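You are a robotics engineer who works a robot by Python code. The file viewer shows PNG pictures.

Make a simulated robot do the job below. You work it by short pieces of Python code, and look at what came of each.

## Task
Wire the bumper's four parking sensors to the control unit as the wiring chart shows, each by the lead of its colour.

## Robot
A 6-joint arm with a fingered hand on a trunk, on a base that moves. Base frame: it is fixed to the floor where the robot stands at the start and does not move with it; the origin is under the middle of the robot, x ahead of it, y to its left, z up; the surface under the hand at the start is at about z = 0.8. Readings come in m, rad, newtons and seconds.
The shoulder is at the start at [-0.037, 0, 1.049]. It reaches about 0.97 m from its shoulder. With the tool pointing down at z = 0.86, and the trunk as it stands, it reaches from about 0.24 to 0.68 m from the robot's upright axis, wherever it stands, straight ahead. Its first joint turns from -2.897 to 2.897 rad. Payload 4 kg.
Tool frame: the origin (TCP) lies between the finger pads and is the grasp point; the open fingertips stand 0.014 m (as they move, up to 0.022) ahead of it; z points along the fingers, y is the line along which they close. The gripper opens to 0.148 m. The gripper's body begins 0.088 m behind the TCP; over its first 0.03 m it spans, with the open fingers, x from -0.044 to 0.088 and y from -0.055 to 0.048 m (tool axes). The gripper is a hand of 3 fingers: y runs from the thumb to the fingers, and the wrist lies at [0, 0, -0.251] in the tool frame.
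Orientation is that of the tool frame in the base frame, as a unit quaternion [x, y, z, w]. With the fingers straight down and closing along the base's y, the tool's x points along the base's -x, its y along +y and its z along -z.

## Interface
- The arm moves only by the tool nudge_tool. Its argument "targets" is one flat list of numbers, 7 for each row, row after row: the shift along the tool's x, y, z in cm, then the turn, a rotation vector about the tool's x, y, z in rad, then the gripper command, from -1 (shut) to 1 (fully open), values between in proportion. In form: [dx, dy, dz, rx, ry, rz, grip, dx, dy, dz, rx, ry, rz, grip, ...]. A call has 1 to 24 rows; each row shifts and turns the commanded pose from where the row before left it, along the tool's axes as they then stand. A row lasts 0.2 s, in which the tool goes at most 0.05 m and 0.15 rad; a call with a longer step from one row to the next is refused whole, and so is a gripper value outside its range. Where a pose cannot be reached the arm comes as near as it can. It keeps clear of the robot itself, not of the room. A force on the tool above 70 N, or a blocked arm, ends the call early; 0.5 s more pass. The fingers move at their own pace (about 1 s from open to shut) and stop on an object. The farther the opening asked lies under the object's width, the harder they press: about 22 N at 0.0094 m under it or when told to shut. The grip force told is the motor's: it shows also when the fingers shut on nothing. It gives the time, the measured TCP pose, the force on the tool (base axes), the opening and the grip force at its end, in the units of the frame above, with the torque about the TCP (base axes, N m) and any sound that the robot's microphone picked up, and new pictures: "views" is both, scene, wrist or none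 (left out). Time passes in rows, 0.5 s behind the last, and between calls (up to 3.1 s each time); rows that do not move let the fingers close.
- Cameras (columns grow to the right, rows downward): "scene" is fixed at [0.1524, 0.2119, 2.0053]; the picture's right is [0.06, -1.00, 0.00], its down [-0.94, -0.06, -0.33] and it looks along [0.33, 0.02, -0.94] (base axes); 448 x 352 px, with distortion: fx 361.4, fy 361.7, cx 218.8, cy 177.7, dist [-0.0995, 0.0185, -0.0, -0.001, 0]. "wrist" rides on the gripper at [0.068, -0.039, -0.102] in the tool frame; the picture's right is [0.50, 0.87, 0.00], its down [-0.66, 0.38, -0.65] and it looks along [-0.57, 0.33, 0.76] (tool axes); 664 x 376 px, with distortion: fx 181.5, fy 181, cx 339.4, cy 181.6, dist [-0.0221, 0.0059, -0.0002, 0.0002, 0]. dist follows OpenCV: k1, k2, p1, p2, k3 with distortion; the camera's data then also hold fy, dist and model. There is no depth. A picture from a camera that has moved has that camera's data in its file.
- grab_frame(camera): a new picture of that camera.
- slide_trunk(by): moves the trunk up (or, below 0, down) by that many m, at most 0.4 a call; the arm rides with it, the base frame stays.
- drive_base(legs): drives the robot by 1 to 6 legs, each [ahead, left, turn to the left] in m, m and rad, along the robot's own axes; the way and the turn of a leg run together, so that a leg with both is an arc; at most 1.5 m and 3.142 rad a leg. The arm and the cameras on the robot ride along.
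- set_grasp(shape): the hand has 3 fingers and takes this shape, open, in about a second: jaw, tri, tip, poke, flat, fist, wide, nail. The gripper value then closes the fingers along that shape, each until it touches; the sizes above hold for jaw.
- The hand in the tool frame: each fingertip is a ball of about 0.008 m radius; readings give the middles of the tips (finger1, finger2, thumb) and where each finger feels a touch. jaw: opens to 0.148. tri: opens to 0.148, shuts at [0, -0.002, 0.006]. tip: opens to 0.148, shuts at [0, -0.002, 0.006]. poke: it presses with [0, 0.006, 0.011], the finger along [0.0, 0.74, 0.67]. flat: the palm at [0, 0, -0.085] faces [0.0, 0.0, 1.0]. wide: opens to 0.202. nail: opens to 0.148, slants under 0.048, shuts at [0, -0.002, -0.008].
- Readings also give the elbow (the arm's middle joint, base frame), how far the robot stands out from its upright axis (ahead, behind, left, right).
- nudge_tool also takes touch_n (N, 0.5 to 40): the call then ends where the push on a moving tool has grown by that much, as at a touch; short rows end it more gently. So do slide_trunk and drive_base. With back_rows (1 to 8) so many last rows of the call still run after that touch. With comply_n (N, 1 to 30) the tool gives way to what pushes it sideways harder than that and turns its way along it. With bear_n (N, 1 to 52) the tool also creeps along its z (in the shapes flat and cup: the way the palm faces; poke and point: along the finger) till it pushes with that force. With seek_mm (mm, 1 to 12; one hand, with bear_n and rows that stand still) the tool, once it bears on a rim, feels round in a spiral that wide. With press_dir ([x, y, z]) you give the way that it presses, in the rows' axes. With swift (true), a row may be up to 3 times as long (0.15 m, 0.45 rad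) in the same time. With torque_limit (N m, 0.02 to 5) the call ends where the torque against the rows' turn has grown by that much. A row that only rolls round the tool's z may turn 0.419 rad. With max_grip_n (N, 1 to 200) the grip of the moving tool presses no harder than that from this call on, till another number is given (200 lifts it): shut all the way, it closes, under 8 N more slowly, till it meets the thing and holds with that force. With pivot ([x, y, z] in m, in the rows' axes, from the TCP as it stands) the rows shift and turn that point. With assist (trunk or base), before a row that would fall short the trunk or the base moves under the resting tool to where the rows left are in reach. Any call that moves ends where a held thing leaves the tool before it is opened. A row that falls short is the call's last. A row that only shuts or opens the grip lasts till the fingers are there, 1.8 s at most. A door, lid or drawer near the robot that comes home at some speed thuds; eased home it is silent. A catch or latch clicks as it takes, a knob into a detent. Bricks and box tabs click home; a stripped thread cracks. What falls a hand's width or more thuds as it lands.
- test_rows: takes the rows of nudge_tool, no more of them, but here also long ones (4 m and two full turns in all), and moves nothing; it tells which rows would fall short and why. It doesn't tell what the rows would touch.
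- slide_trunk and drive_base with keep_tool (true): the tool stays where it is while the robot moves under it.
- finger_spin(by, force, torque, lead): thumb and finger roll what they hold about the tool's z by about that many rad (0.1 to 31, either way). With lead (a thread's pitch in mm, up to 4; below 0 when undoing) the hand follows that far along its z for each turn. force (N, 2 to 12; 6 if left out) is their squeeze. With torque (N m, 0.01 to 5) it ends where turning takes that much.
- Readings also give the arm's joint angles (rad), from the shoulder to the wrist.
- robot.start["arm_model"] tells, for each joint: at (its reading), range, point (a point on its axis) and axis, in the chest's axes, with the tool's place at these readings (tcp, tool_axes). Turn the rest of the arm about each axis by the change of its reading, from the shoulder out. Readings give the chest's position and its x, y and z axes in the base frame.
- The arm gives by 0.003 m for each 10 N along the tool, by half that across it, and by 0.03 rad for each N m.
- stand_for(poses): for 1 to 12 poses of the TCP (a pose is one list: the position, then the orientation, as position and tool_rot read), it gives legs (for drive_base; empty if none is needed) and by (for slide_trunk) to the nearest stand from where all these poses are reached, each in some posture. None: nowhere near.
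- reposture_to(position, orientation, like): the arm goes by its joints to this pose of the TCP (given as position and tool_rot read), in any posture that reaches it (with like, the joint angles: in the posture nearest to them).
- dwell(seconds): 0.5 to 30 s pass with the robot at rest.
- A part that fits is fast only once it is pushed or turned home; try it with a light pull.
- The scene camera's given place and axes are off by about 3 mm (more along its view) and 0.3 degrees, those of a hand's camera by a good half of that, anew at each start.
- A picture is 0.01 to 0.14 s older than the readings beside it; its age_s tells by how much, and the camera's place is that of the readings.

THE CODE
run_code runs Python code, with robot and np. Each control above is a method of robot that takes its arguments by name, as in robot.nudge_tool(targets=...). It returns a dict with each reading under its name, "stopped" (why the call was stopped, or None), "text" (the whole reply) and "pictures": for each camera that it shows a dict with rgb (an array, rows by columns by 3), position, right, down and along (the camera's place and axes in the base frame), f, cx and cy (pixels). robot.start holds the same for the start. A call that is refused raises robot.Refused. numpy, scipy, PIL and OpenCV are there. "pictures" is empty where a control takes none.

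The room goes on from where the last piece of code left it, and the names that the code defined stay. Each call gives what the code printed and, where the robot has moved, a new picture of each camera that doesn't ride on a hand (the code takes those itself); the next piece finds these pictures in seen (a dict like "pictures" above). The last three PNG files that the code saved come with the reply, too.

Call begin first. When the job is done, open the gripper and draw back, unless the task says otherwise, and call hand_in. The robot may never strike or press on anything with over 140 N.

Request:
begin()

```text
The code runs in /workdir/runs/start0.
t: 0.0
position: [0.4226, 0.1366, 1.1357]
tool_rot: [0.001, 1.0, 0.0, 0.0]
wrist_force: [0.1, 0.3, -0.9]
wrist_torque: [-0.01, -0.01, 0.01]
width: 0.148
grasp_force: 0.1
shape: jaw
fingertips: [[0.0707, 0.0413, 0.0057], [-0.0717, 0.0401, 0.0066], [0.0003, -0.0815, 0.0062]]
joint angles: [-0.335, 0.091, 0.0, 1.457, -0.059, 1.424, -1.232]
elbow: [0.0975, 0.0246, 1.4001]
trunk travel left (down, up): [-0.2, 0.117]
robot x, y, heading: [-0.001, 0.0034, -0.003]
stands out: [0.506, 0.309, 0.336, 0.26]
chest position: [-0.0657, -0.0006, 1.0538]
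chest axes: [[0.9839, 0.0, -0.1789], [0.0, 1.0, 0.0], [0.1789, 0.0, 0.9839]]
at 0 s; pictures: scene
```

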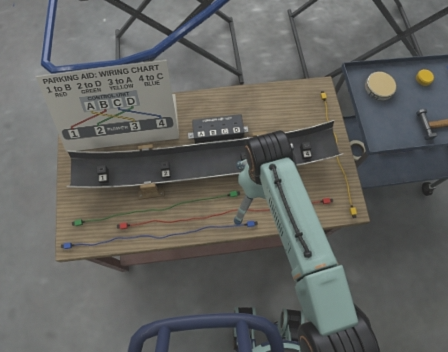

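```python
import cv2, json
from PIL import Image
print({k:v for k,v in robot.start.items() if k not in ('pictures',)})
s=robot.grab_frame(camera='scene'); w=robot.grab_frame(camera='wrist')
print(s.keys()); print(w['text'])
def save(p,name,scale=1,box=None):
    im=p['rgb'] if isinstance(p,dict) else p
    if box: im=im[box[1]:box[3],box[0]:box[2]]
    im=cv2.resize(im,None,fx=scale,fy=scale,interpolation=cv2.INTER_CUBIC)
    Image.fromarray(im).save(name)
S0=s['pictures']['scene'];W0=w['pictures']['wrist']
print({k:v for k,v in S0.items() if k!='rgb'});print({k:v for k,v in W0.items() if k!='rgb'})
save(S0,'s.png',4,(30,50,390,280)); save(W0,'w.png',2)
```

```text
{'stopped': None, 'text': 't: 0.0\nposition: [0.4226, 0.1366, 1.1357]\ntool_rot: [0.001, 1.0, 0.0, 0.0]\nwrist_force: [0.1, 0.3, -0.9]\nwrist_torque: [-0.01, -0.01, 0.01]\nwidth: 0.148\ngrasp_force: 0.1\nshape: jaw\nfingertips: [[0.0707, 0.0413, 0.0057], [-0.0717, 0.0401, 0.0066], [0.0003, -0.0815, 0.0062]]\njoint angles: [-0.335, 0.091, 0.0, 1.457, -0.059, 1.424, -1.232]\nelbow: [0.0975, 0.0246, 1.4001]\ntrunk travel left (down, up): [-0.2, 0.117]\nrobot x, y, heading: [-0.001, 0.0034, -0.003]\nstands out: [0.506, 0.309, 0.336, 0.26]\nchest position: [-0.0657, -0.0006, 1.0538]\nchest axes: [[0.9839, 0.0, -0.1789], [0.0, 1.0, 0.0], [0.1789, 0.0, 0.9839]]', 't': 0.0, 'position': [0.4226, 0.1366, 1.1357], 'tool_rot': [0.001, 1.0, 0.0, 0.0], 'wrist_force': [0.1, 0.3, -0.9], 'wrist_torque': [-0.01, -0.01, 0.01], 'width': 0.148, 'grasp_force': 0.1, 'shape': 'jaw', 'fingertips': [[0.0707, 0.0413, 0.0057], [-0.0717, 0.0401, 0.0066], [0.0003, -0.0815, 0.0062]], 'joint angles': [-0.335, 0.091, 0.0, 1.457, -0.059, 1.424, -1.232], 'elbow': [0.0975, 0.0246, 1.4001], 'trunk travel left (down, up)': [-0.2, 0.117], 'robot x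, y, heading': [-0.001, 0.0034, -0.003], 'stands out': [0.506, 0.309, 0.336, 0.26], 'chest position': [-0.0657, -0.0006, 1.0538], 'chest axes': [[0.9839, 0.0, -0.1789], [0.0, 1.0, 0.0], [0.1789, 0.0, 0.9839]], 'arm_model': {'at': [-0.33493, 0.08988, 0.0, 1.45805, -0.05969, 1.42349, -1.23203], 'range': [[-2.86234, 2.86234], [-1.46608, 2.05949], [0.0, 0.0], [0.03491, 2.56563], [-2.86234, 2.86234], [-2.00713, 2.00713], [-3.00197, 3.00197]], 'point': [[0.03, 0.0, -0.1675], [0.03, 0.0, 0.0], [0.0395, 0.0033, 0.1119], [0.0975, 0.0235, 0.3695], [0.2011, 0.0596, 0.41], [0.423, 0.1368, 0.4154], [0.4356, 0.1368, 0.3465]], 'axis': [[0.0, 0.0, -1.0], [-0.3288, 0.9444, 0.0], [0.0, 0.0, 0.0], [-0.3288, 0.9444, 0.0], [0.9442, 0.3287, 0.0228], [-0.3269, 0.9432, -0.0596], [0.1792, -0.0001, -0.9838]], 'slides': [False, False, False, False, False, False, False], 'tcp': [0.4679, 0.1368, 0.1687], 'tool_axes': [[-0.9838, 0.0, -0.1792], [0.0, 1.0, -0.0001], [0.1792, -0.0001, -0.9838]]}}
dict_keys(['stopped', 'text', 'taken', 'pictures'])
taken
{'position': array([0.1524, 0.2119, 2.0053]), 'right': array([ 0.0595, -0.9982,  0.    ]), 'down': array([-0.9421, -0.0562, -0.3306]), 'along': array([ 0.33  ,  0.0197, -0.9438]), 'f': 361.4, 'cx': 218.8, 'cy': 177.7, 'fy': 361.7, 'dist': array([-0.0995,  0.0185, -0.    , -0.001 ,  0.    ]), 'model': 'radial', 'age_s': 0.042}
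{'position': array([0.3558, 0.0976, 1.2387]), 'right': array([-5.007e-01,  8.656e-01, -2.000e-04]), 'down': array([0.6547, 0.3788, 0.6542]), 'along': array([ 0.5664,  0.3274, -0.7563]), 'f': 181.5, 'cx': 339.4, 'cy': 181.6, 'fy': 181.0, 'dist': array([-0.0221,  0.0059, -0.0002,  0.0002,  0.    ]), 'model': 'radial', 'age_s': 0.022}
at 0 s; pictures: s.png, w.png
```

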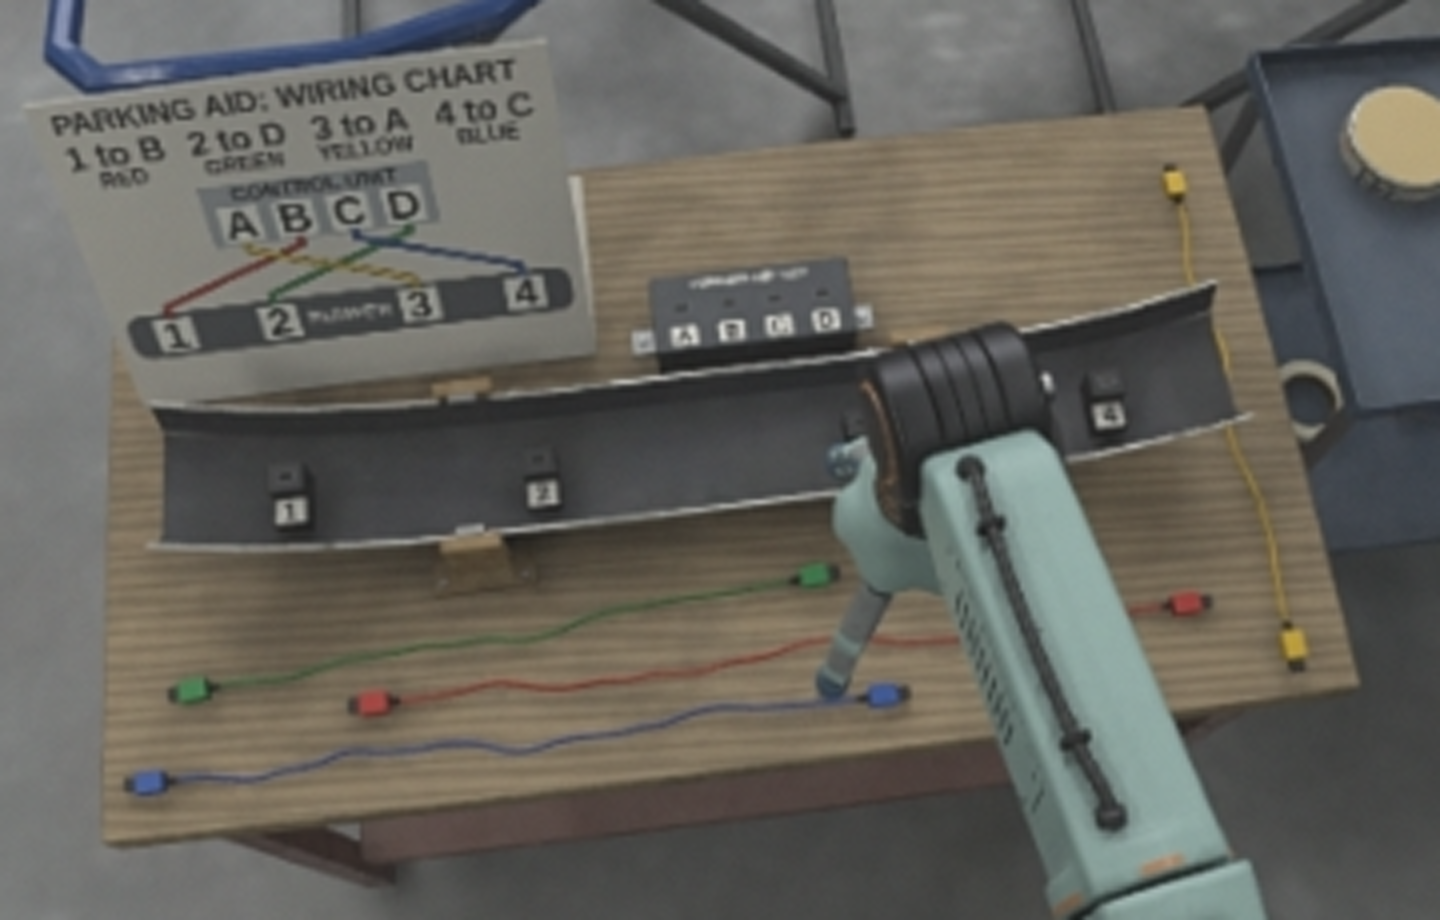

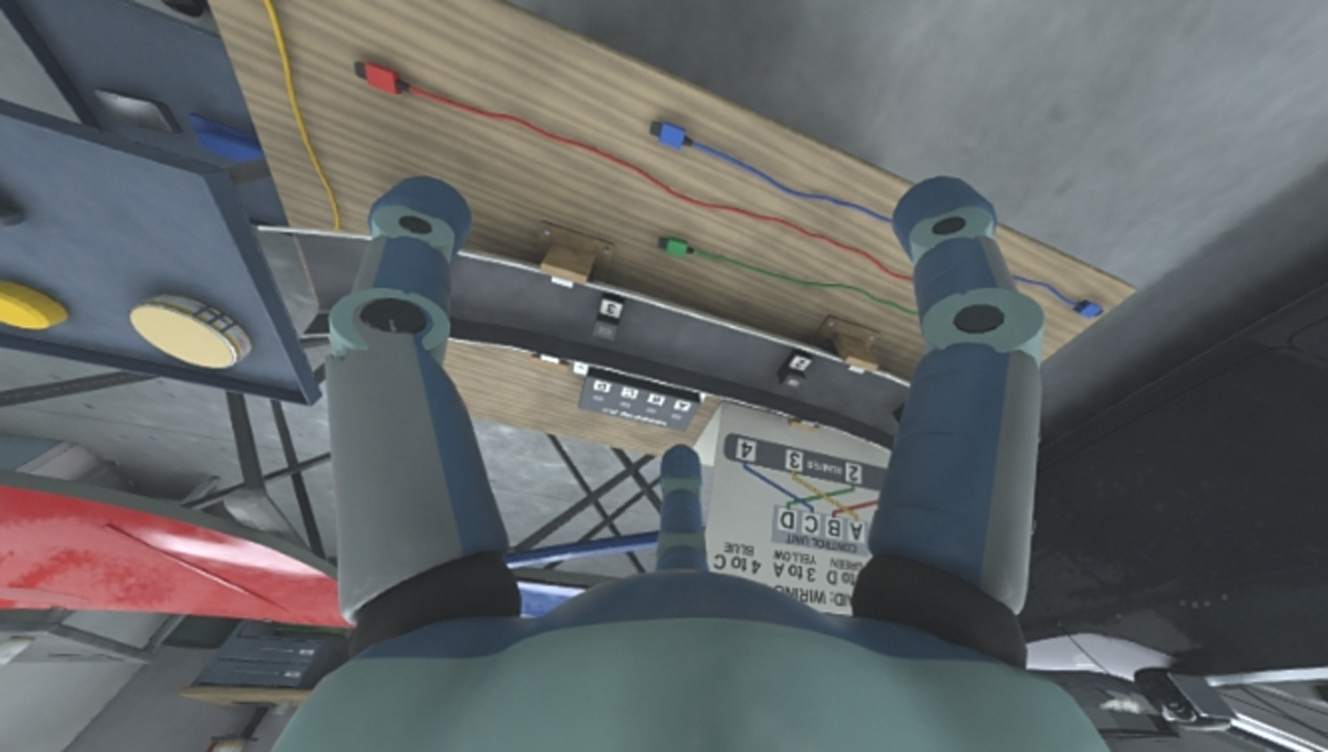

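```python
from scipy.spatial.transform import Rotation as Rot
np.set_printoptions(precision=4,suppress=True)
def Kof(p): return np.array([[p['f'],0,p['cx']],[0,p['fy'],p['cy']],[0,0,1.]])
def Rof(p):
    M=np.array([p['right'],p['down'],p['along']],float); u,_,v=np.linalg.svd(M); return u@v
def ray(p,uv):
    n=cv2.undistortPointsIter(np.array([[uv]],float),Kof(p),np.array(p['dist'],float),None,None,(3,50,1e-9))[0,0]
    d=Rof(p).T@np.array([n[0],n[1],1.]); return d/np.linalg.norm(d)
def onz(p,uv,z):
    d=ray(p,uv); o=np.array(p['position']); return o+d*(z-o[2])/d[2]
def proj(p,X):
    X=np.atleast_2d(np.array(X,float)); c=(X-np.array(p['position']))@Rof(p).T
    uv,_=cv2.projectPoints(c,np.zeros(3),np.zeros(3),Kof(p),np.array(p['dist'],float)); return uv[:,0]
def tri(obs):
    A=np.zeros((3,3));b=np.zeros(3)
    for p,uv in obs:
        d=ray(p,uv);M=np.eye(3)-np.outer(d,d);A+=M;b+=M@np.array(p['position'])
    X=np.linalg.solve(A,b); return X,[np.round(proj(p,X)[0]-uv,1) for p,uv in obs]
def s4(u,v): return (30+(u+.5)/4-.5,50+(v+.5)/4-.5)
def w2(u,v): return ((u+.5)/2-.5,(v+.5)/2-.5)
for n,a,b in [('redR',(1187,603),(382,78)),('blueR',(884,696),(672,135)),('greenR',(815,575),(676,247)),('blueL',(148,783),(1088,308)),('lab2',(543,493),(799,362)),('labA',(684,335),(682,406)),('labD',(826,320),(602,386)),('corner',(105,845),(1138,291))]:
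    print(n,tri([(S0,s4(*a)),(W0,w2(*b))]))
for n,a in [('greenL',(190,690)),('redL',(372,703)),('yN',(1294,645)),('yF',(1174,183)),('c1',(105,845)),('c2',(1358,684)),('c3',(1203,108))]:
    print(n,onz(S0,s4(*a),0.805))
for n,a in [('s1',(287,476)),('s2',(540,459)),('s4',(1104,380)),('A',(681,307)),('D',(822,292))]:
    print(n,onz(S0,s4(*a),0.87))
```

```text
redR (array([ 0.5138, -0.1442,  0.796 ]), [array([-0., -0.]), array([-0. , -0.1])])
blueR (array([0.4119, 0.1215, 0.8212]), [array([-0.1, -0.3]), array([-0. , -0.6])])
greenR (array([0.5135, 0.1835, 0.8162]), [array([-0.1,  0.2]), array([-0.2,  0.2])])
blueL (array([0.3005, 0.7333, 0.8058]), [array([0. , 0.1]), array([-0.1,  0.1])])
lab2 (array([0.567 , 0.4213, 0.8367]), [array([-0.1,  0.2]), array([-0.2,  0.1])])
labA (array([0.715 , 0.3098, 0.857 ]), [array([-0.1,  0.1]), array([-0.1,  0. ])])
labD (array([0.7374, 0.1859, 0.8563]), [array([-0.2,  0.1]), array([-0.2,  0. ])])
corner (array([0.2495, 0.7625, 0.8042]), [array([-0.1, -0.8]), array([ 0.8, -0.9])])
greenL [0.3823 0.7117 0.805 ]
redL [0.3819 0.5521 0.805 ]
yN [ 0.4784 -0.2346  0.805 ]
yF [ 0.9341 -0.1475  0.805 ]
c1 [0.2469 0.7611 0.805 ]
c2 [ 0.4467 -0.2893  0.805 ]
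c3 [ 1.0237 -0.1813  0.805 ]
s1 [0.5582 0.635  0.87  ]
s2 [0.5861 0.4211 0.87  ]
s4 [ 0.6884 -0.0575  0.87  ]
A [0.7358 0.3132 0.87  ]
D [0.758  0.1903 0.87  ]
at 0 s; pictures: none, as the robot has not moved
```

```python
save(S0,'s.png',3)
ST={'r':robot.start,'g':1.0}
def upd(r):
    if 'position' in r: ST['r']=r
    return r
def P(): return np.array(ST['r']['position'],float)
def RR(): return Rot.from_quat(ST['r']['tool_rot']).as_matrix()
def brief(r=None):
    r=r or ST['r']
    print('t',r['t'],'p',r['position'],'F',r['wrist_force'],'T',r['wrist_torque'],'w',r['width'],'gf',r['grasp_force'],'stop',r['stopped'],'q',r['joint angles'])
    known=('t:','position','tool_rot','wrist_force','wrist_torque','width','grasp_force','shape','fingertips','joint angles','elbow','trunk travel','robot x','stands out','chest')
    for l in r['text'].split('\n'):
        if not l.startswith(known): print('   >',l)
def mkrows(p0,R0,way,g,step=0.03,rstep=0.12):
    rows=[]
    for p1,R1 in way:
        p1=np.array(p1,float)
        rv=Rot.from_matrix(R0.T@R1).as_rotvec()
        n=int(max(1,np.ceil(np.linalg.norm(p1-p0)/step-1e-9),np.ceil(np.linalg.norm(rv)/rstep-1e-9)))
        Rk=R0
        for k in range(n):
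            d=Rk.T@(p1-p0)/n*100
            rows.append([*d,*(rv/n),g]); Rk=Rk@Rot.from_rotvec(rv/n).as_matrix()
        p0,R0=p1,R1
    return rows
def flat(rows): return [float(x) for r in rows for x in r]
def go(p=None,R=None,g=None,step=0.03,rstep=0.12,way=None,quiet=False,**kw):
    if g is not None: ST['g']=g
    if way is None: way=[(P() if p is None else p,RR() if R is None else R)]
    rows=mkrows(P(),RR(),way,ST['g'],step,rstep)
    for i in range(0,len(rows),24):
        r=upd(robot.nudge_tool(targets=flat(rows[i:i+24]),**kw))
        if r['stopped']: break
    if not quiet or r['stopped']:
        brief(r); print('   err mm',np.round((P()-way[-1][0])*1000,1),'deg',np.round(np.degrees(Rot.from_matrix(RR()@way[-1][1].T).as_rotvec()),2))
    return r
def test(way):
    rows=mkrows(P(),RR(),way,ST['g'],10,10)
    return robot.test_rows(targets=flat(rows))['text']
def cam(c='wrist'): return robot.grab_frame(camera=c)['pictures'][c]
def Rz(a): return Rot.from_euler('z',a,degrees=True).as_matrix()
def Ry(a): return Rot.from_euler('y',a,degrees=True).as_matrix()
def Rx(a): return Rot.from_euler('x',a,degrees=True).as_matrix()
RD=np.array([[-1,0,0],[0,1,0],[0,0,-1.]])
print(test([(P()+[0,0,0.05],Rz(60)@RD)]))
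```

```text
every row is in reach
fingertips at the last pose, as now bent (base frame): [[0.353, 0.096, 1.18], [0.424, 0.219, 1.18], [0.495, 0.096, 1.18]]
at 0 s; pictures: scene, s.png
```

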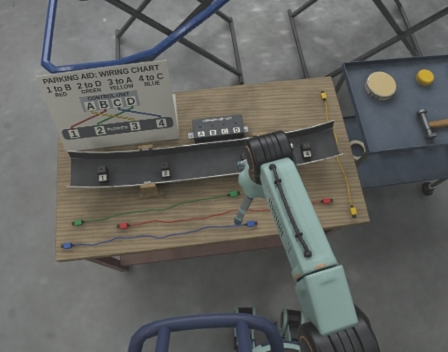

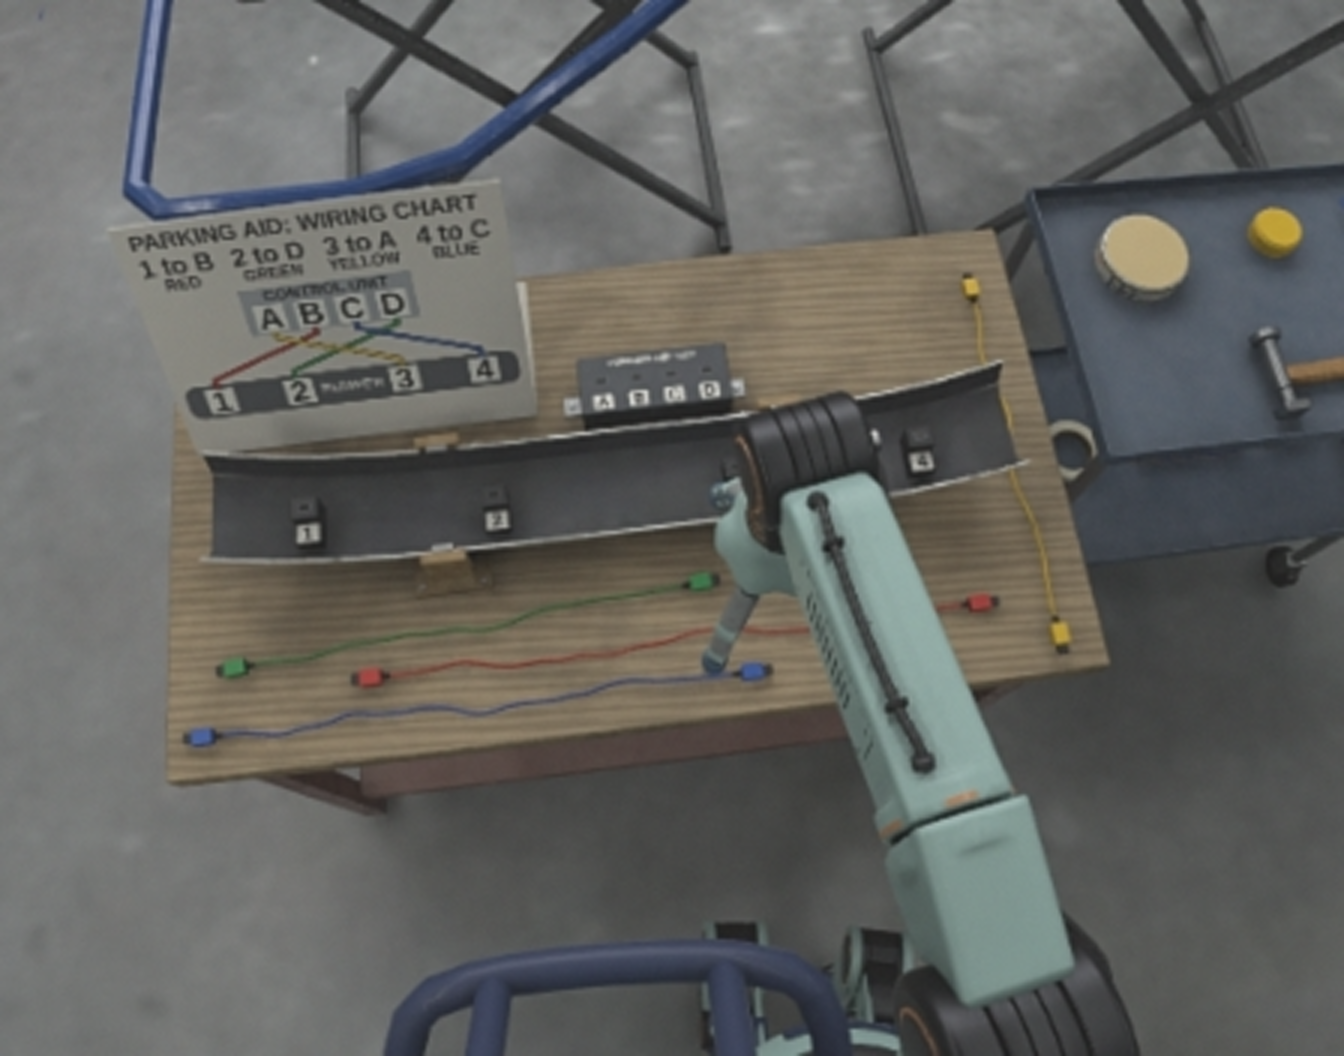

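```python
go(P(),Rz(90)@RD)
W1=cam(); save(W1,'w.png',2)
```

```text
t 3.2 p [0.4228, 0.1364, 1.1355] F [0.0, 0.2, -0.1] T [0.0, -0.01, 0.01] w 0.148 gf 0.1 stop None q [-0.335, 0.093, 0.0, 1.456, -0.061, 1.428, -2.805]
   > joints allow a turn about the tool's z of: [5.76, -0.175]
   err mm [ 0.2 -0.2 -0.2] deg [-0.24  0.08  0.16]
at 3 s; pictures: scene, w.png
```

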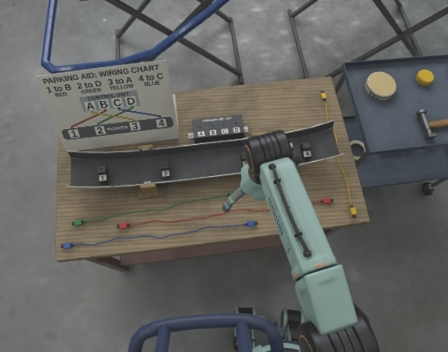

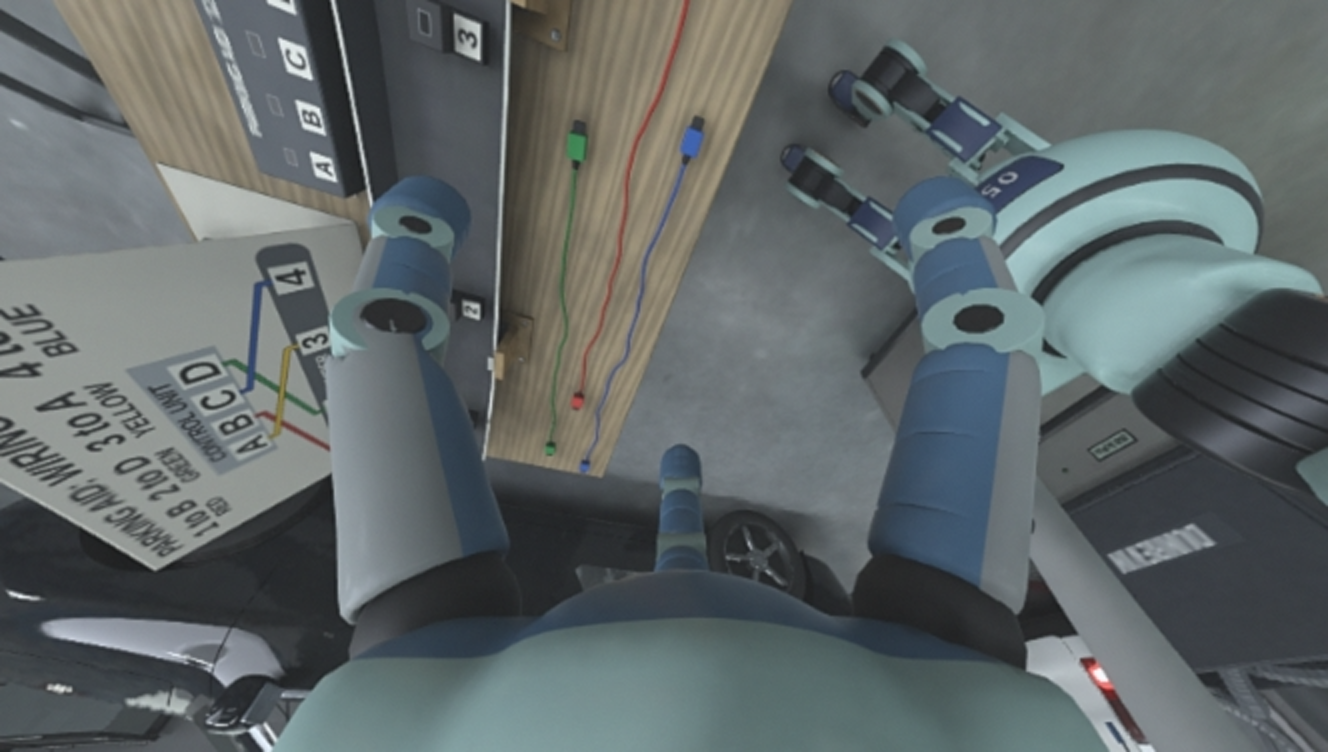

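```python
ax=np.array([-np.sin(np.radians(140)),np.cos(np.radians(140)),0])
Rt=Rot.from_rotvec(-ax*np.radians(45)).as_matrix()@Rz(80)@RD
pt=P()-0.251*RR()[:,2]+0.251*Rt[:,2]+[0.05,-0.05,0]
print(pt,Rt[:,2],test([(pt,Rt)]))
go(pt,Rt)
W2=cam(); save(W2,'w.png',2)
```

```text
[0.3372 0.2015 1.209 ] [-0.5417  0.4545 -0.7071] every row is in reach
fingertips at the last pose, as now bent (base frame): [[0.282, 0.142, 1.205], [0.323, 0.268, 1.256], [0.4, 0.204, 1.156]]
t 5.0 p [0.337, 0.201, 1.2096] F [-1.0, 0.6, -0.3] T [-0.04, 0.02, -0.02] w 0.148 gf 0.0 stop None q [-0.192, 0.187, 0.0, 1.311, 0.602, 1.943, -2.684]
   > joints allow a turn about the tool's z of: [5.585, -0.175]
   err mm [-0.2 -0.5  0.6] deg [ 0.24 -0.28 -0.16]
at 5 s; pictures: scene, w.png
```

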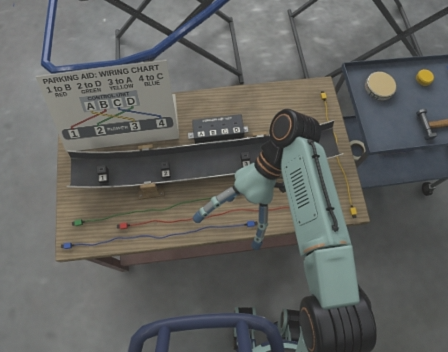

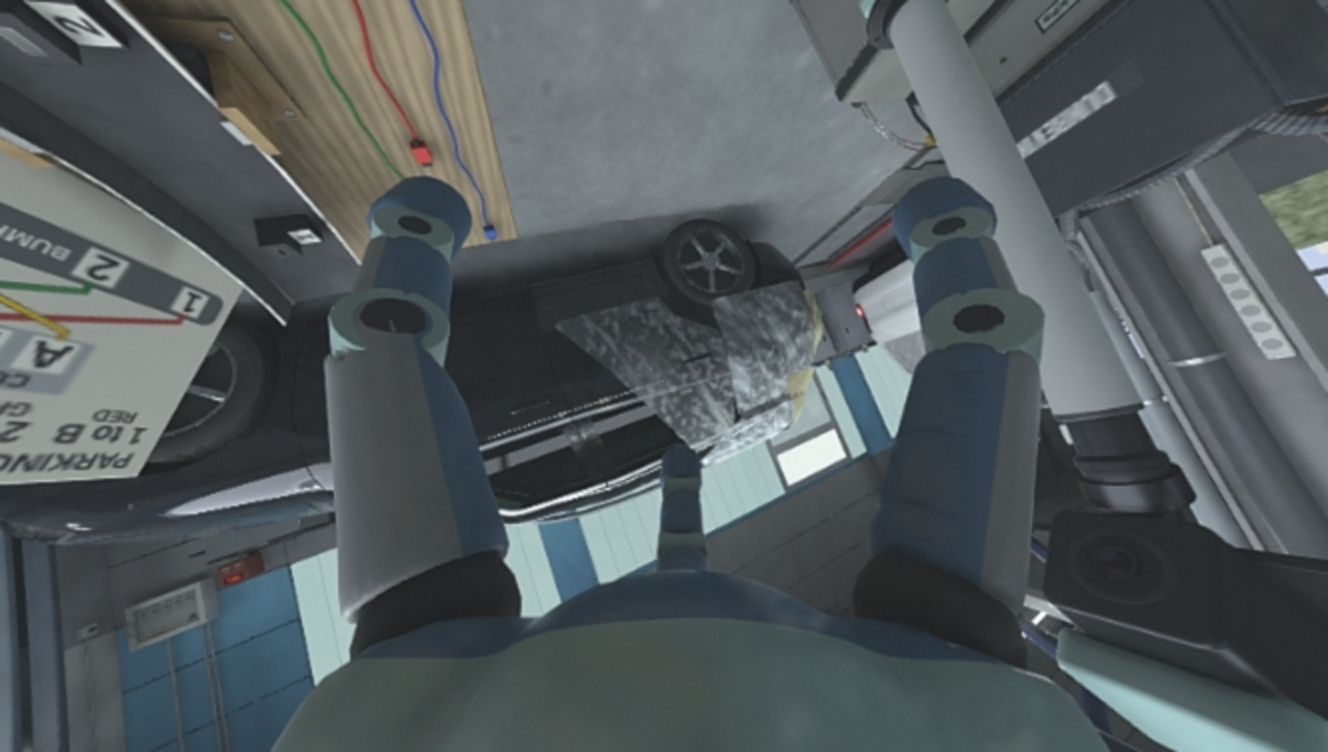

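```python
ims=[]
for sh in ['jaw','tri','tip','nail']:
    upd(robot.set_grasp(shape=sh))
    for g in [0,-0.4,-0.6,-0.75,-0.9]:
        r=go(g=g,quiet=True)
        print(sh,g,r['width'],r['fingertips'])
        if g==-0.75:
            ims.append((cam(),cam('scene')))
save(np.vstack([np.hstack([ims[0][0]['rgb'],ims[1][0]['rgb']]),np.hstack([ims[2][0]['rgb'],ims[3][0]['rgb']])]),'w.png',1)
save(np.hstack([i[1]['rgb'][130:270,180:320] for i in ims]),'s.png',3)
```

```text
jaw 0 0.0679 [[0.034, 0.0199, 0.0056], [-0.0346, 0.0201, 0.006], [0.0, -0.0435, 0.0059]]
jaw -0.4 0.046 [[0.0263, 0.0147, 0.0064], [-0.0249, 0.0139, 0.0067], [0.0002, -0.03, 0.0045]]
jaw -0.6 0.0273 [[0.015, 0.0091, 0.0037], [-0.0144, 0.0089, 0.004], [0.0, -0.0182, 0.0047]]
jaw -0.75 0.0164 [[0.0086, 0.0043, 0.0018], [-0.008, 0.0042, 0.0038], [0.0002, -0.0121, 0.004]]
jaw -0.9 0.0083 [[0.0076, 0.0038, 0.0036], [-0.0077, 0.0034, 0.0039], [-0.0004, -0.011, 0.0053]]
tri 0 0.0685 [[0.0346, 0.0202, 0.0047], [-0.0347, 0.0198, 0.0059], [0.0001, -0.043, 0.0048]]
tri -0.4 0.0433 [[0.0264, 0.0153, 0.006], [-0.0252, 0.0153, 0.0052], [-0.0001, -0.0301, 0.0062]]
tri -0.6 0.0297 [[0.0185, 0.0109, 0.0046], [-0.0179, 0.011, 0.0053], [0.0001, -0.0216, 0.0061]]
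tri -0.75 0.0195 [[0.014, 0.0085, 0.0044], [-0.0137, 0.0086, 0.0056], [-0.0001, -0.017, 0.0052]]
tri -0.9 0.0086 [[0.0065, 0.0044, 0.0032], [-0.0076, 0.0039, 0.0038], [0.0, -0.0097, 0.0039]]
tip 0 0.0722 [[0.0381, 0.022, 0.0053], [-0.0389, 0.0221, 0.0062], [-0.0003, -0.0451, 0.0062]]
tip -0.4 0.0441 [[0.0262, 0.0148, 0.0064], [-0.0252, 0.0153, 0.0057], [-0.0007, -0.0297, 0.0063]]
tip -0.6 0.0293 [[0.0179, 0.0111, 0.0055], [-0.0184, 0.0112, 0.0052], [-0.0003, -0.0224, 0.0053]]
tip -0.75 0.02 [[0.0134, 0.0072, 0.0052], [-0.0144, 0.008, 0.0053], [0.0, -0.0168, 0.0051]]
tip -0.9 0.0085 [[0.0066, 0.0042, 0.0049], [-0.0071, 0.0034, 0.0044], [-0.0001, -0.0087, 0.0045]]
nail 0 0.0727 [[0.0376, 0.0221, 0.0057], [-0.0386, 0.0218, 0.0053], [-0.0003, -0.0452, 0.0056]]
nail -0.4 0.0467 [[0.0255, 0.0144, -0.0076], [-0.0253, 0.0148, -0.008], [-0.0007, -0.0308, -0.0073]]
nail -0.6 0.0278 [[0.0162, 0.0102, -0.0103], [-0.0158, 0.01, -0.0103], [-0.0003, -0.0207, -0.0091]]
nail -0.75 0.0173 [[0.0145, 0.0079, -0.0081], [-0.0141, 0.008, -0.0089], [0.0008, -0.0165, -0.0099]]
nail -0.9 0.0073 [[0.0091, 0.0056, -0.0081], [-0.0089, 0.0048, -0.0089], [-0.0004, -0.0111, -0.0089]]
at 36 s; pictures: scene, w.png, s.png
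```

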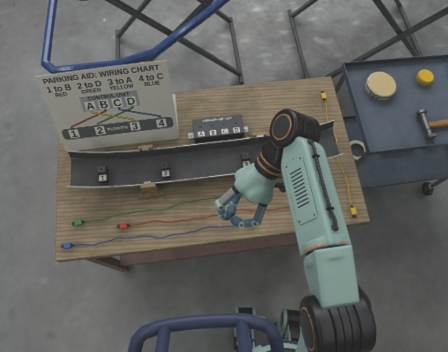

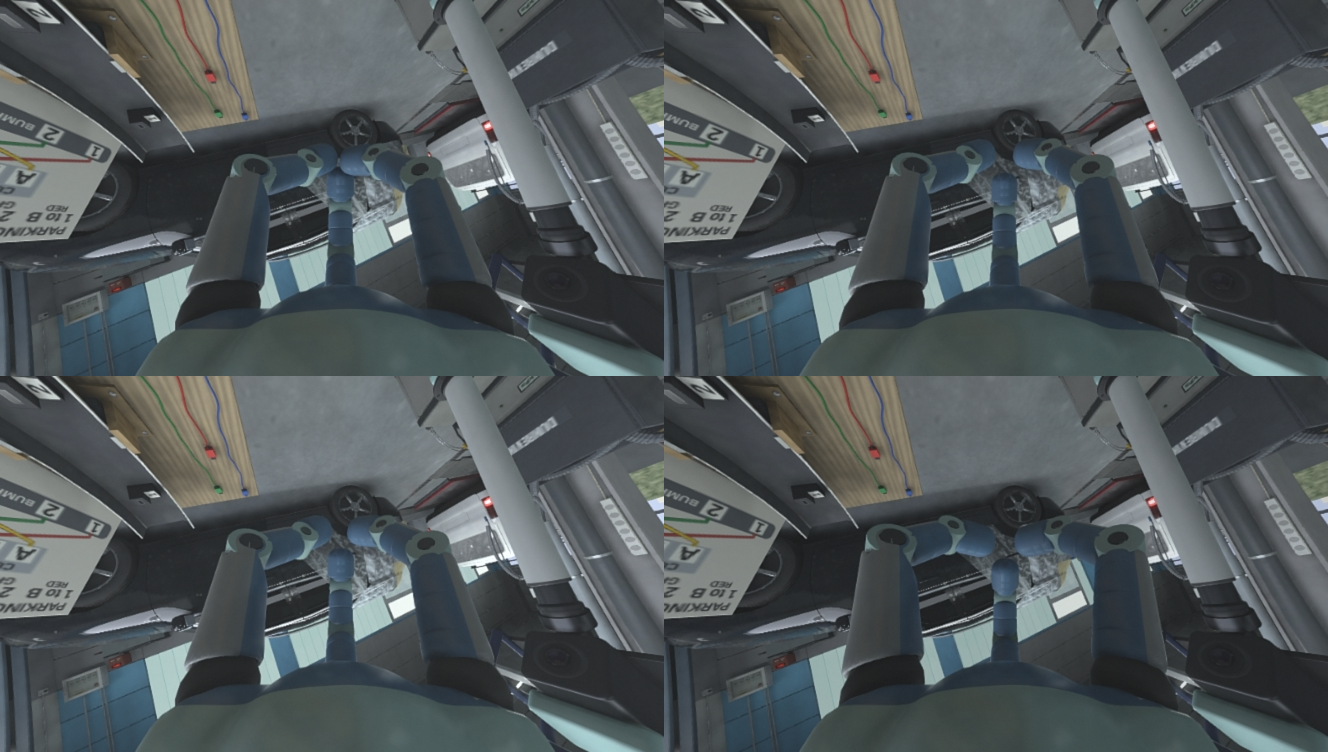

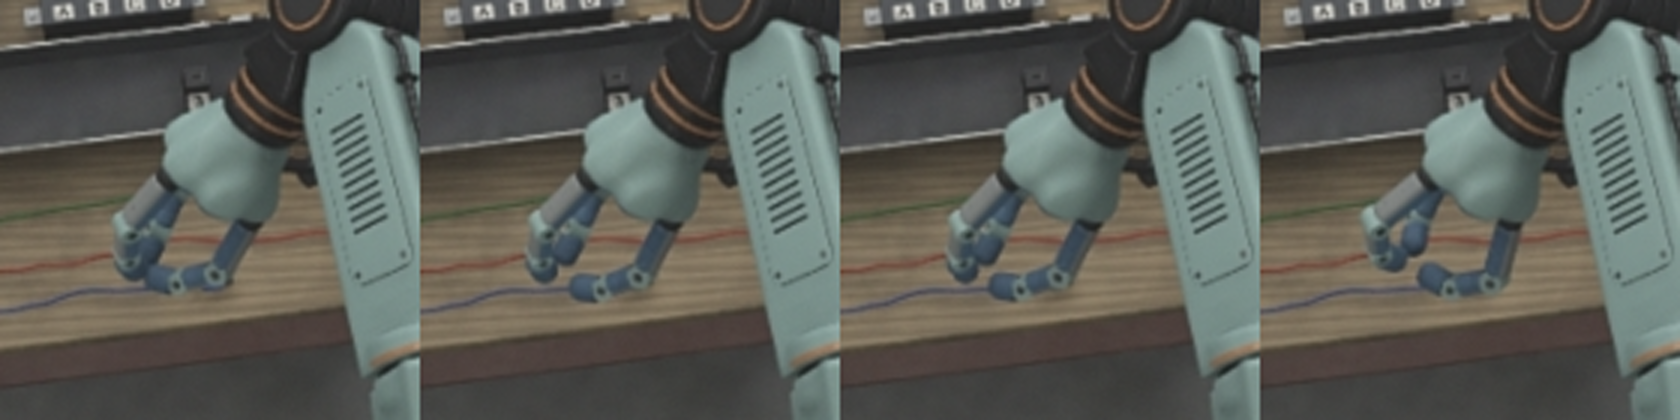

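```python
HR=RR();HP=P()
save(ims[2][0],'f.png',4,(180,110,500,330))
upd(robot.set_grasp(shape='tip'))
go(g=1,quiet=True)
go([0.42,0.14,1.1],Rz(60)@RD)
go([0.44,0.20,0.90],Rz(70)@RD)
W3=cam(); save(W3,'w.png',2)
```

```text
t 39.3 p [0.4207, 0.1408, 1.0991] F [-0.8, 0.3, -0.2] T [-0.02, -0.03, 0.0] w 0.1475 gf 0.0 stop None q [-0.339, 0.098, 0.0, 1.555, -0.058, 1.323, -2.276]
   > joints allow a turn about the tool's z of: [5.236, -0.698]
   err mm [ 0.7  0.8 -0.9] deg [0.14 0.21 0.26]
t 41.2 p [0.4391, 0.1982, 0.9006] F [-0.2, 0.1, -0.2] T [-0.01, 0.04, -0.04] w 0.1475 gf 0.0 stop None q [-0.417, 0.393, 0.0, 1.721, -0.103, 0.873, -2.311]
   > joints allow a turn about the tool's z of: [5.236, -0.698]
   err mm [-0.9 -1.8  0.6] deg [-0.54  0.18 -0.11]
at 41 s; pictures: scene, f.png, w.png
```

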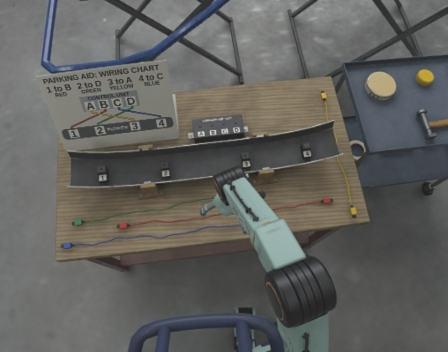

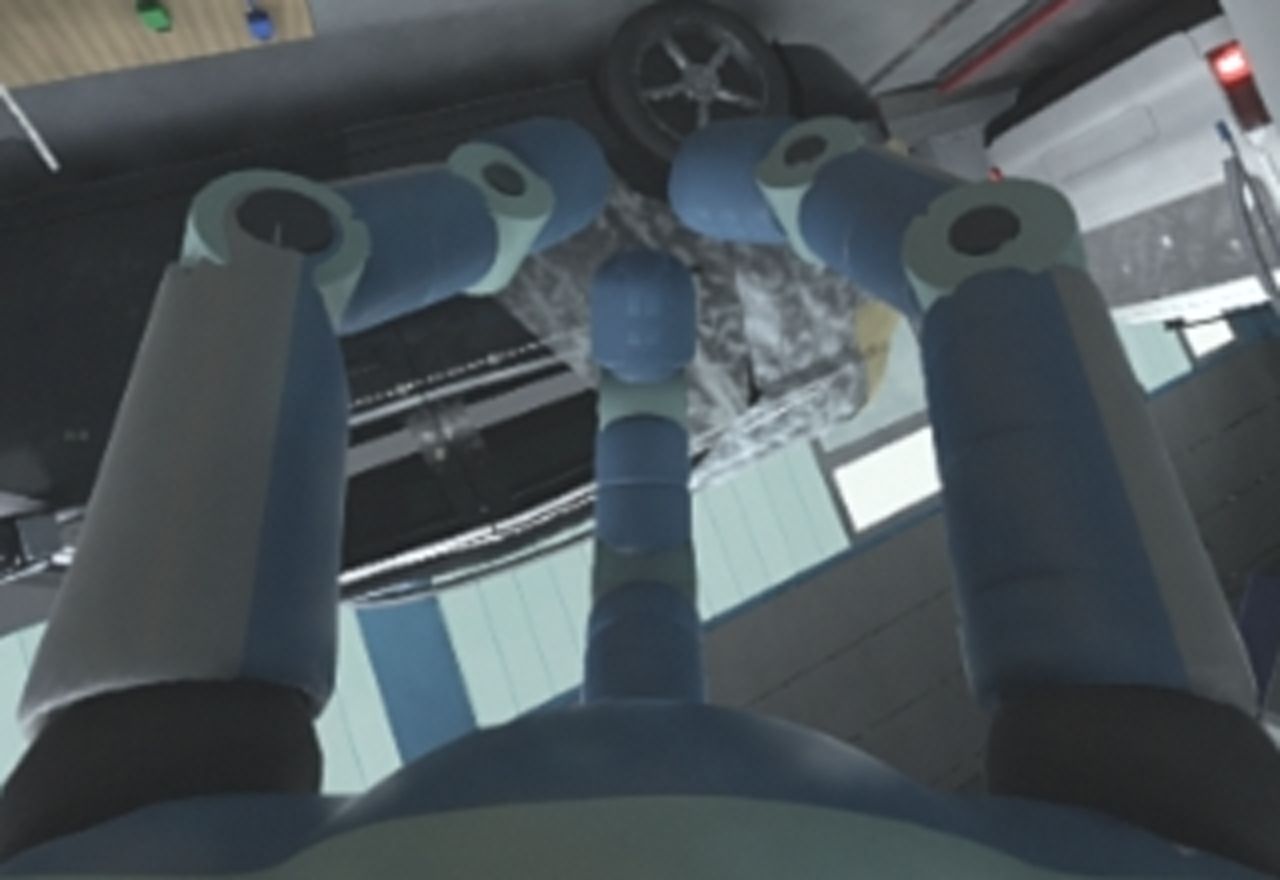

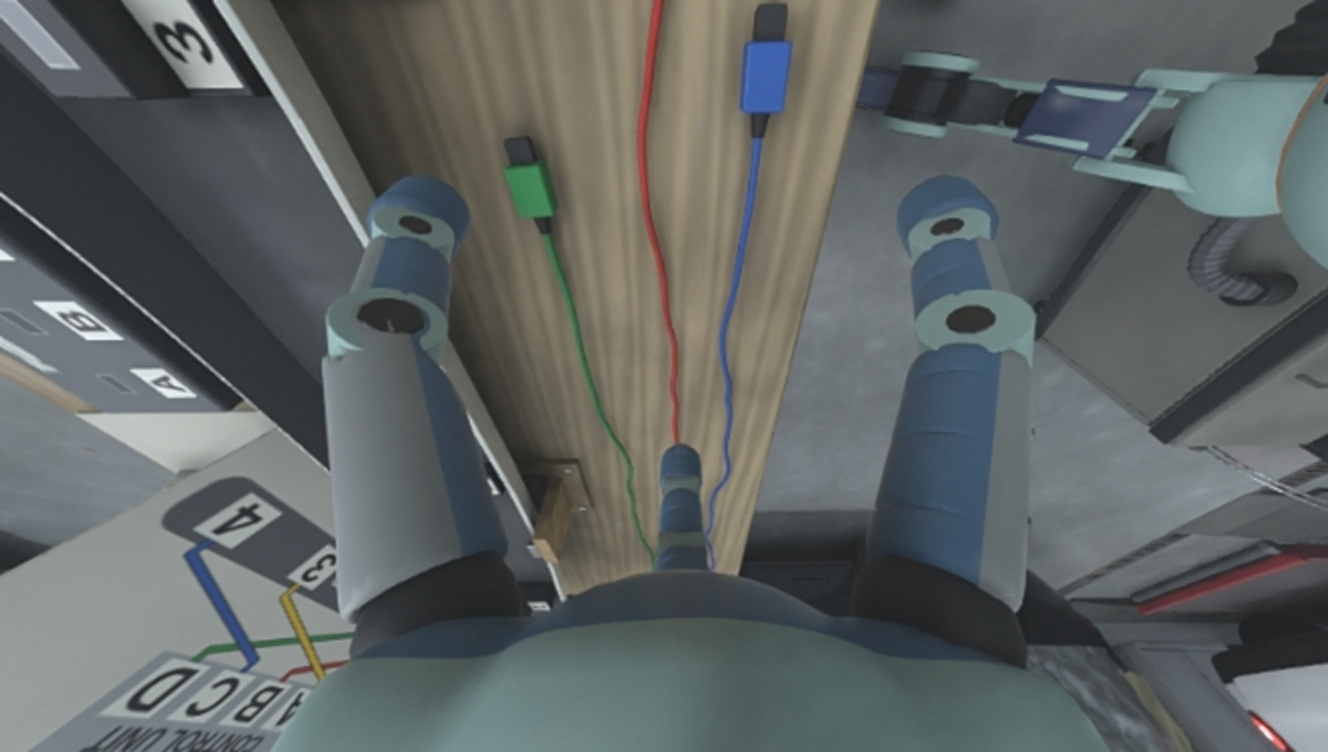

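```python
hp=ims[2][0]
def f4(u,v): return (180+(u+.5)/4-.5,110+(v+.5)/4-.5)
def toolray(p,uv,Rt,pt): return Rt.T@(np.array(p['position'])-pt), Rt.T@ray(p,uv)
for n,uv in [('mid',(285,218)),('dist',(503,178)),('base',(170,690))]:
    o,d=toolray(hp,f4(*uv),HR,HP); t=(0.009-o[0])/d[0]; print(n,o+t*d)
for n,a in [('blue TL',(747,41)),('TR',(791,41)),('BL',(742,111)),('BR',(782,111)),('nose',(771,4)),('boot',(758,137))]:
    print(n,onz(W3,w2(*a),0.812))
go([0.44,0.20,1.0])
go([0.60,0.27,0.99],Rz(70)@RD)
W4=cam(); save(W4,'w.png',2)
go([0.67,0.29,0.99],Rz(-20)@RD)
W5=cam(); save(W5,'w2.png',2)
```

```text
mid [ 0.009  -0.05   -0.0379]
dist [ 0.009  -0.0279 -0.0121]
base [ 0.009  -0.0405 -0.085 ]
blue TL [0.428  0.1124 0.812 ]
TR [0.4108 0.1094 0.812 ]
BL [0.4235 0.1352 0.812 ]
BR [0.4063 0.1321 0.812 ]
nose [0.4221 0.1006 0.812 ]
boot [0.4136 0.1434 0.812 ]
t 42.5 p [0.4399, 0.2003, 0.9997] F [0.9, -0.2, 0.4] T [0.0, 0.04, 0.01] w 0.1475 gf 0.0 stop None q [-0.436, 0.271, 0.0, 1.602, -0.091, 1.11, -2.318]
   > joints allow a turn about the tool's z of: [5.236, -0.698]
   err mm [-0.1  0.3 -0.3] deg [ 0.23 -0.12  0.  ]
t 44.1 p [0.6022, 0.2701, 0.9923] F [0.8, -0.3, 0.2] T [-0.02, -0.02, 0.0] w 0.1475 gf 0.1 stop None q [-0.426, 0.922, 0.0, 0.438, -0.075, 1.616, -2.374]
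   > joints allow a turn about the tool's z of: [5.411, -0.524]
   err mm [2.2 0.1 2.3] deg [ 0.   0.  -0.2]
t 44.9 p [0.6067, 0.271, 0.9913] F [0.3, -0.1, -0.5] T [-0.02, 0.0, -0.04] w 0.1475 gf 0.1 stop None q [-0.426, 1.047, 0.0, 0.183, -0.075, 1.744, -2.26]
   > out of reach, approached as far as the arm can: row 2 (row 2: the arm is stretched; short by 0.005 m and 0.105 rad)
   > joints allow a turn about the tool's z of: [5.236, -0.698]
   err mm [-63.3 -19.    1.3] deg [-0.17 -0.22 82.83]
at 45 s; pictures: scene, w.png, w2.png
```

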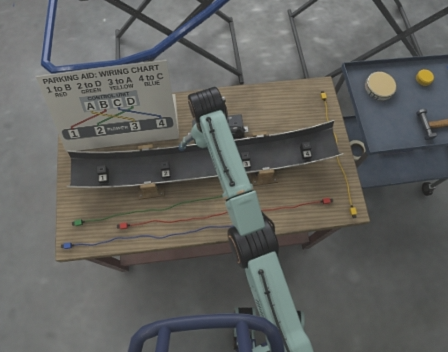

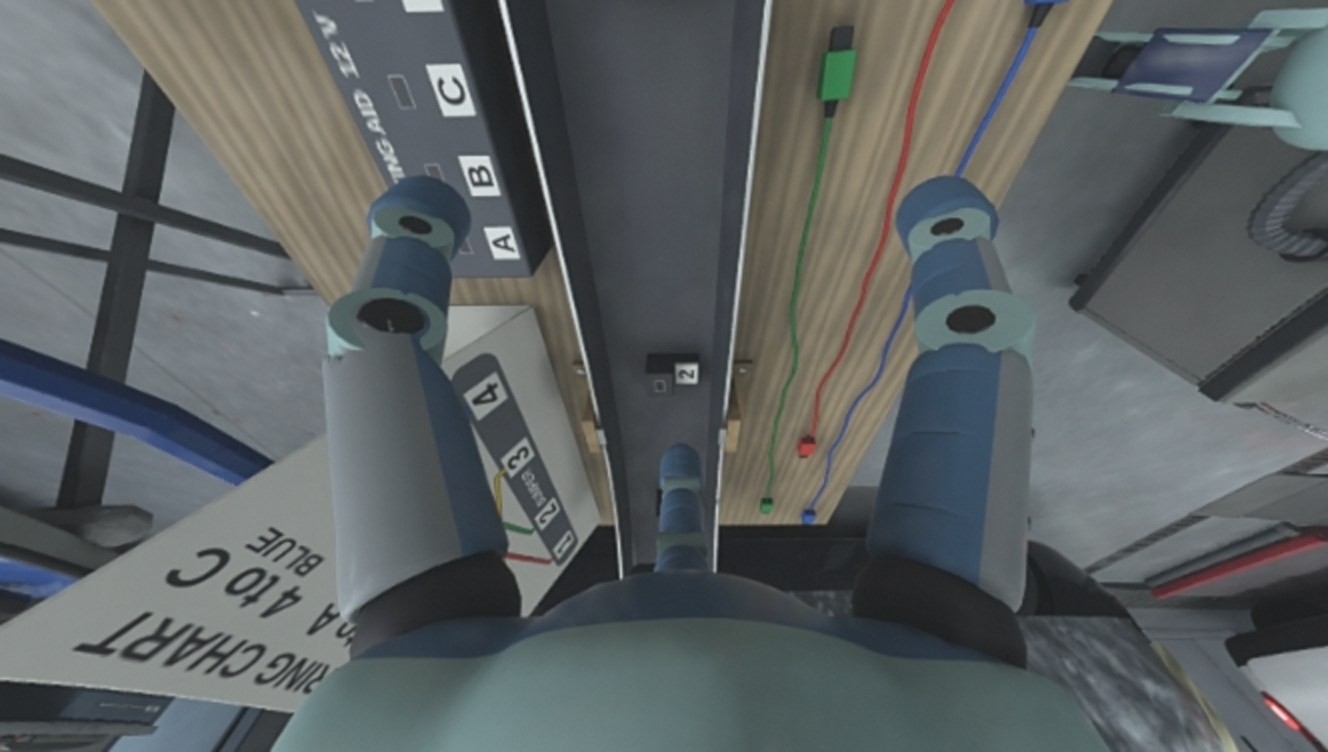

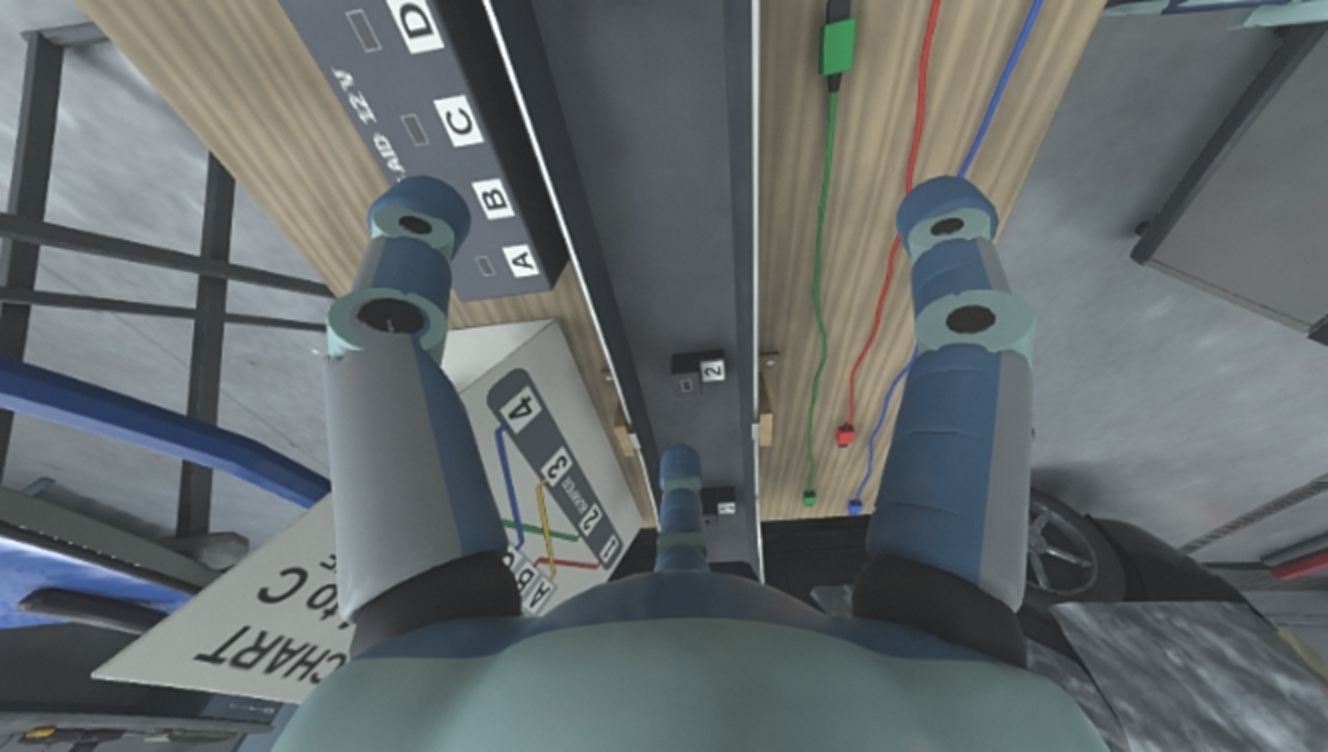

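```python
TH=10.7
RT=Rz(TH)
def T(u,v,z): return RT@np.array([u,v,z])
def iT(p): return RT.T@np.array(p)
go([0.55,0.2,1.0])
R6=RT@Ry(0)@Rz(-30)@RD
print(test([(T(0.62,0.08,0.97),R6)]))
go(T(0.62,0.08,0.97),R6)
W6=cam(); save(W6,'w.png',2)
R7=RT@Ry(-25)@Rz(-30)@RD
print(test([(T(0.74,0.08,0.98),R7)]))
go(T(0.74,0.08,0.98),R7)
W7=cam(); save(W7,'w2.png',2)
```

```text
t 46.2 p [0.5474, 0.2012, 1.0003] F [-0.2, 0.3, -0.3] T [0.01, 0.01, 0.02] w 0.1475 gf 0.0 stop None q [-0.356, 0.545, 0.0, 1.131, -0.065, 1.295, -2.299]
   > joints allow a turn about the tool's z of: [5.236, -0.698]
   err mm [-2.6  1.2  0.3] deg [ 0.16 -0.04  0.  ]
every row is in reach
fingertips at the last pose, as now bent (base frame): [[0.543, 0.256, 0.963], [0.676, 0.209, 0.963], [0.569, 0.116, 0.963]]
t 49.0 p [0.5966, 0.1931, 0.9683] F [0.7, 0.6, -0.5] T [0.01, 0.03, -0.01] w 0.1475 gf 0.1 stop None q [-0.314, 0.731, 0.0, 0.869, -0.056, 1.375, -0.908]
   > joints allow a turn about the tool's z of: [3.84, -2.094]
   err mm [ 2.2 -0.6 -1.7] deg [-0.19  0.26 -0.28]
every row is in reach
fingertips at the last pose, as now bent (base frame): [[0.665, 0.281, 0.959], [0.786, 0.232, 1.011], [0.691, 0.14, 0.959]]
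t 50.3 p [0.7103, 0.216, 0.9816] F [-0.7, -0.7, -0.5] T [-0.03, -0.02, 0.01] w 0.1475 gf 0.1 stop None q [-0.312, 0.78, 0.0, 0.806, -0.122, 0.955, -0.892]
   > joints allow a turn about the tool's z of: [3.84, -2.094]
   err mm [-2.  -0.   1.6] deg [-0.04  0.22  0.2 ]
at 50 s; pictures: scene, w.png, w2.png
```

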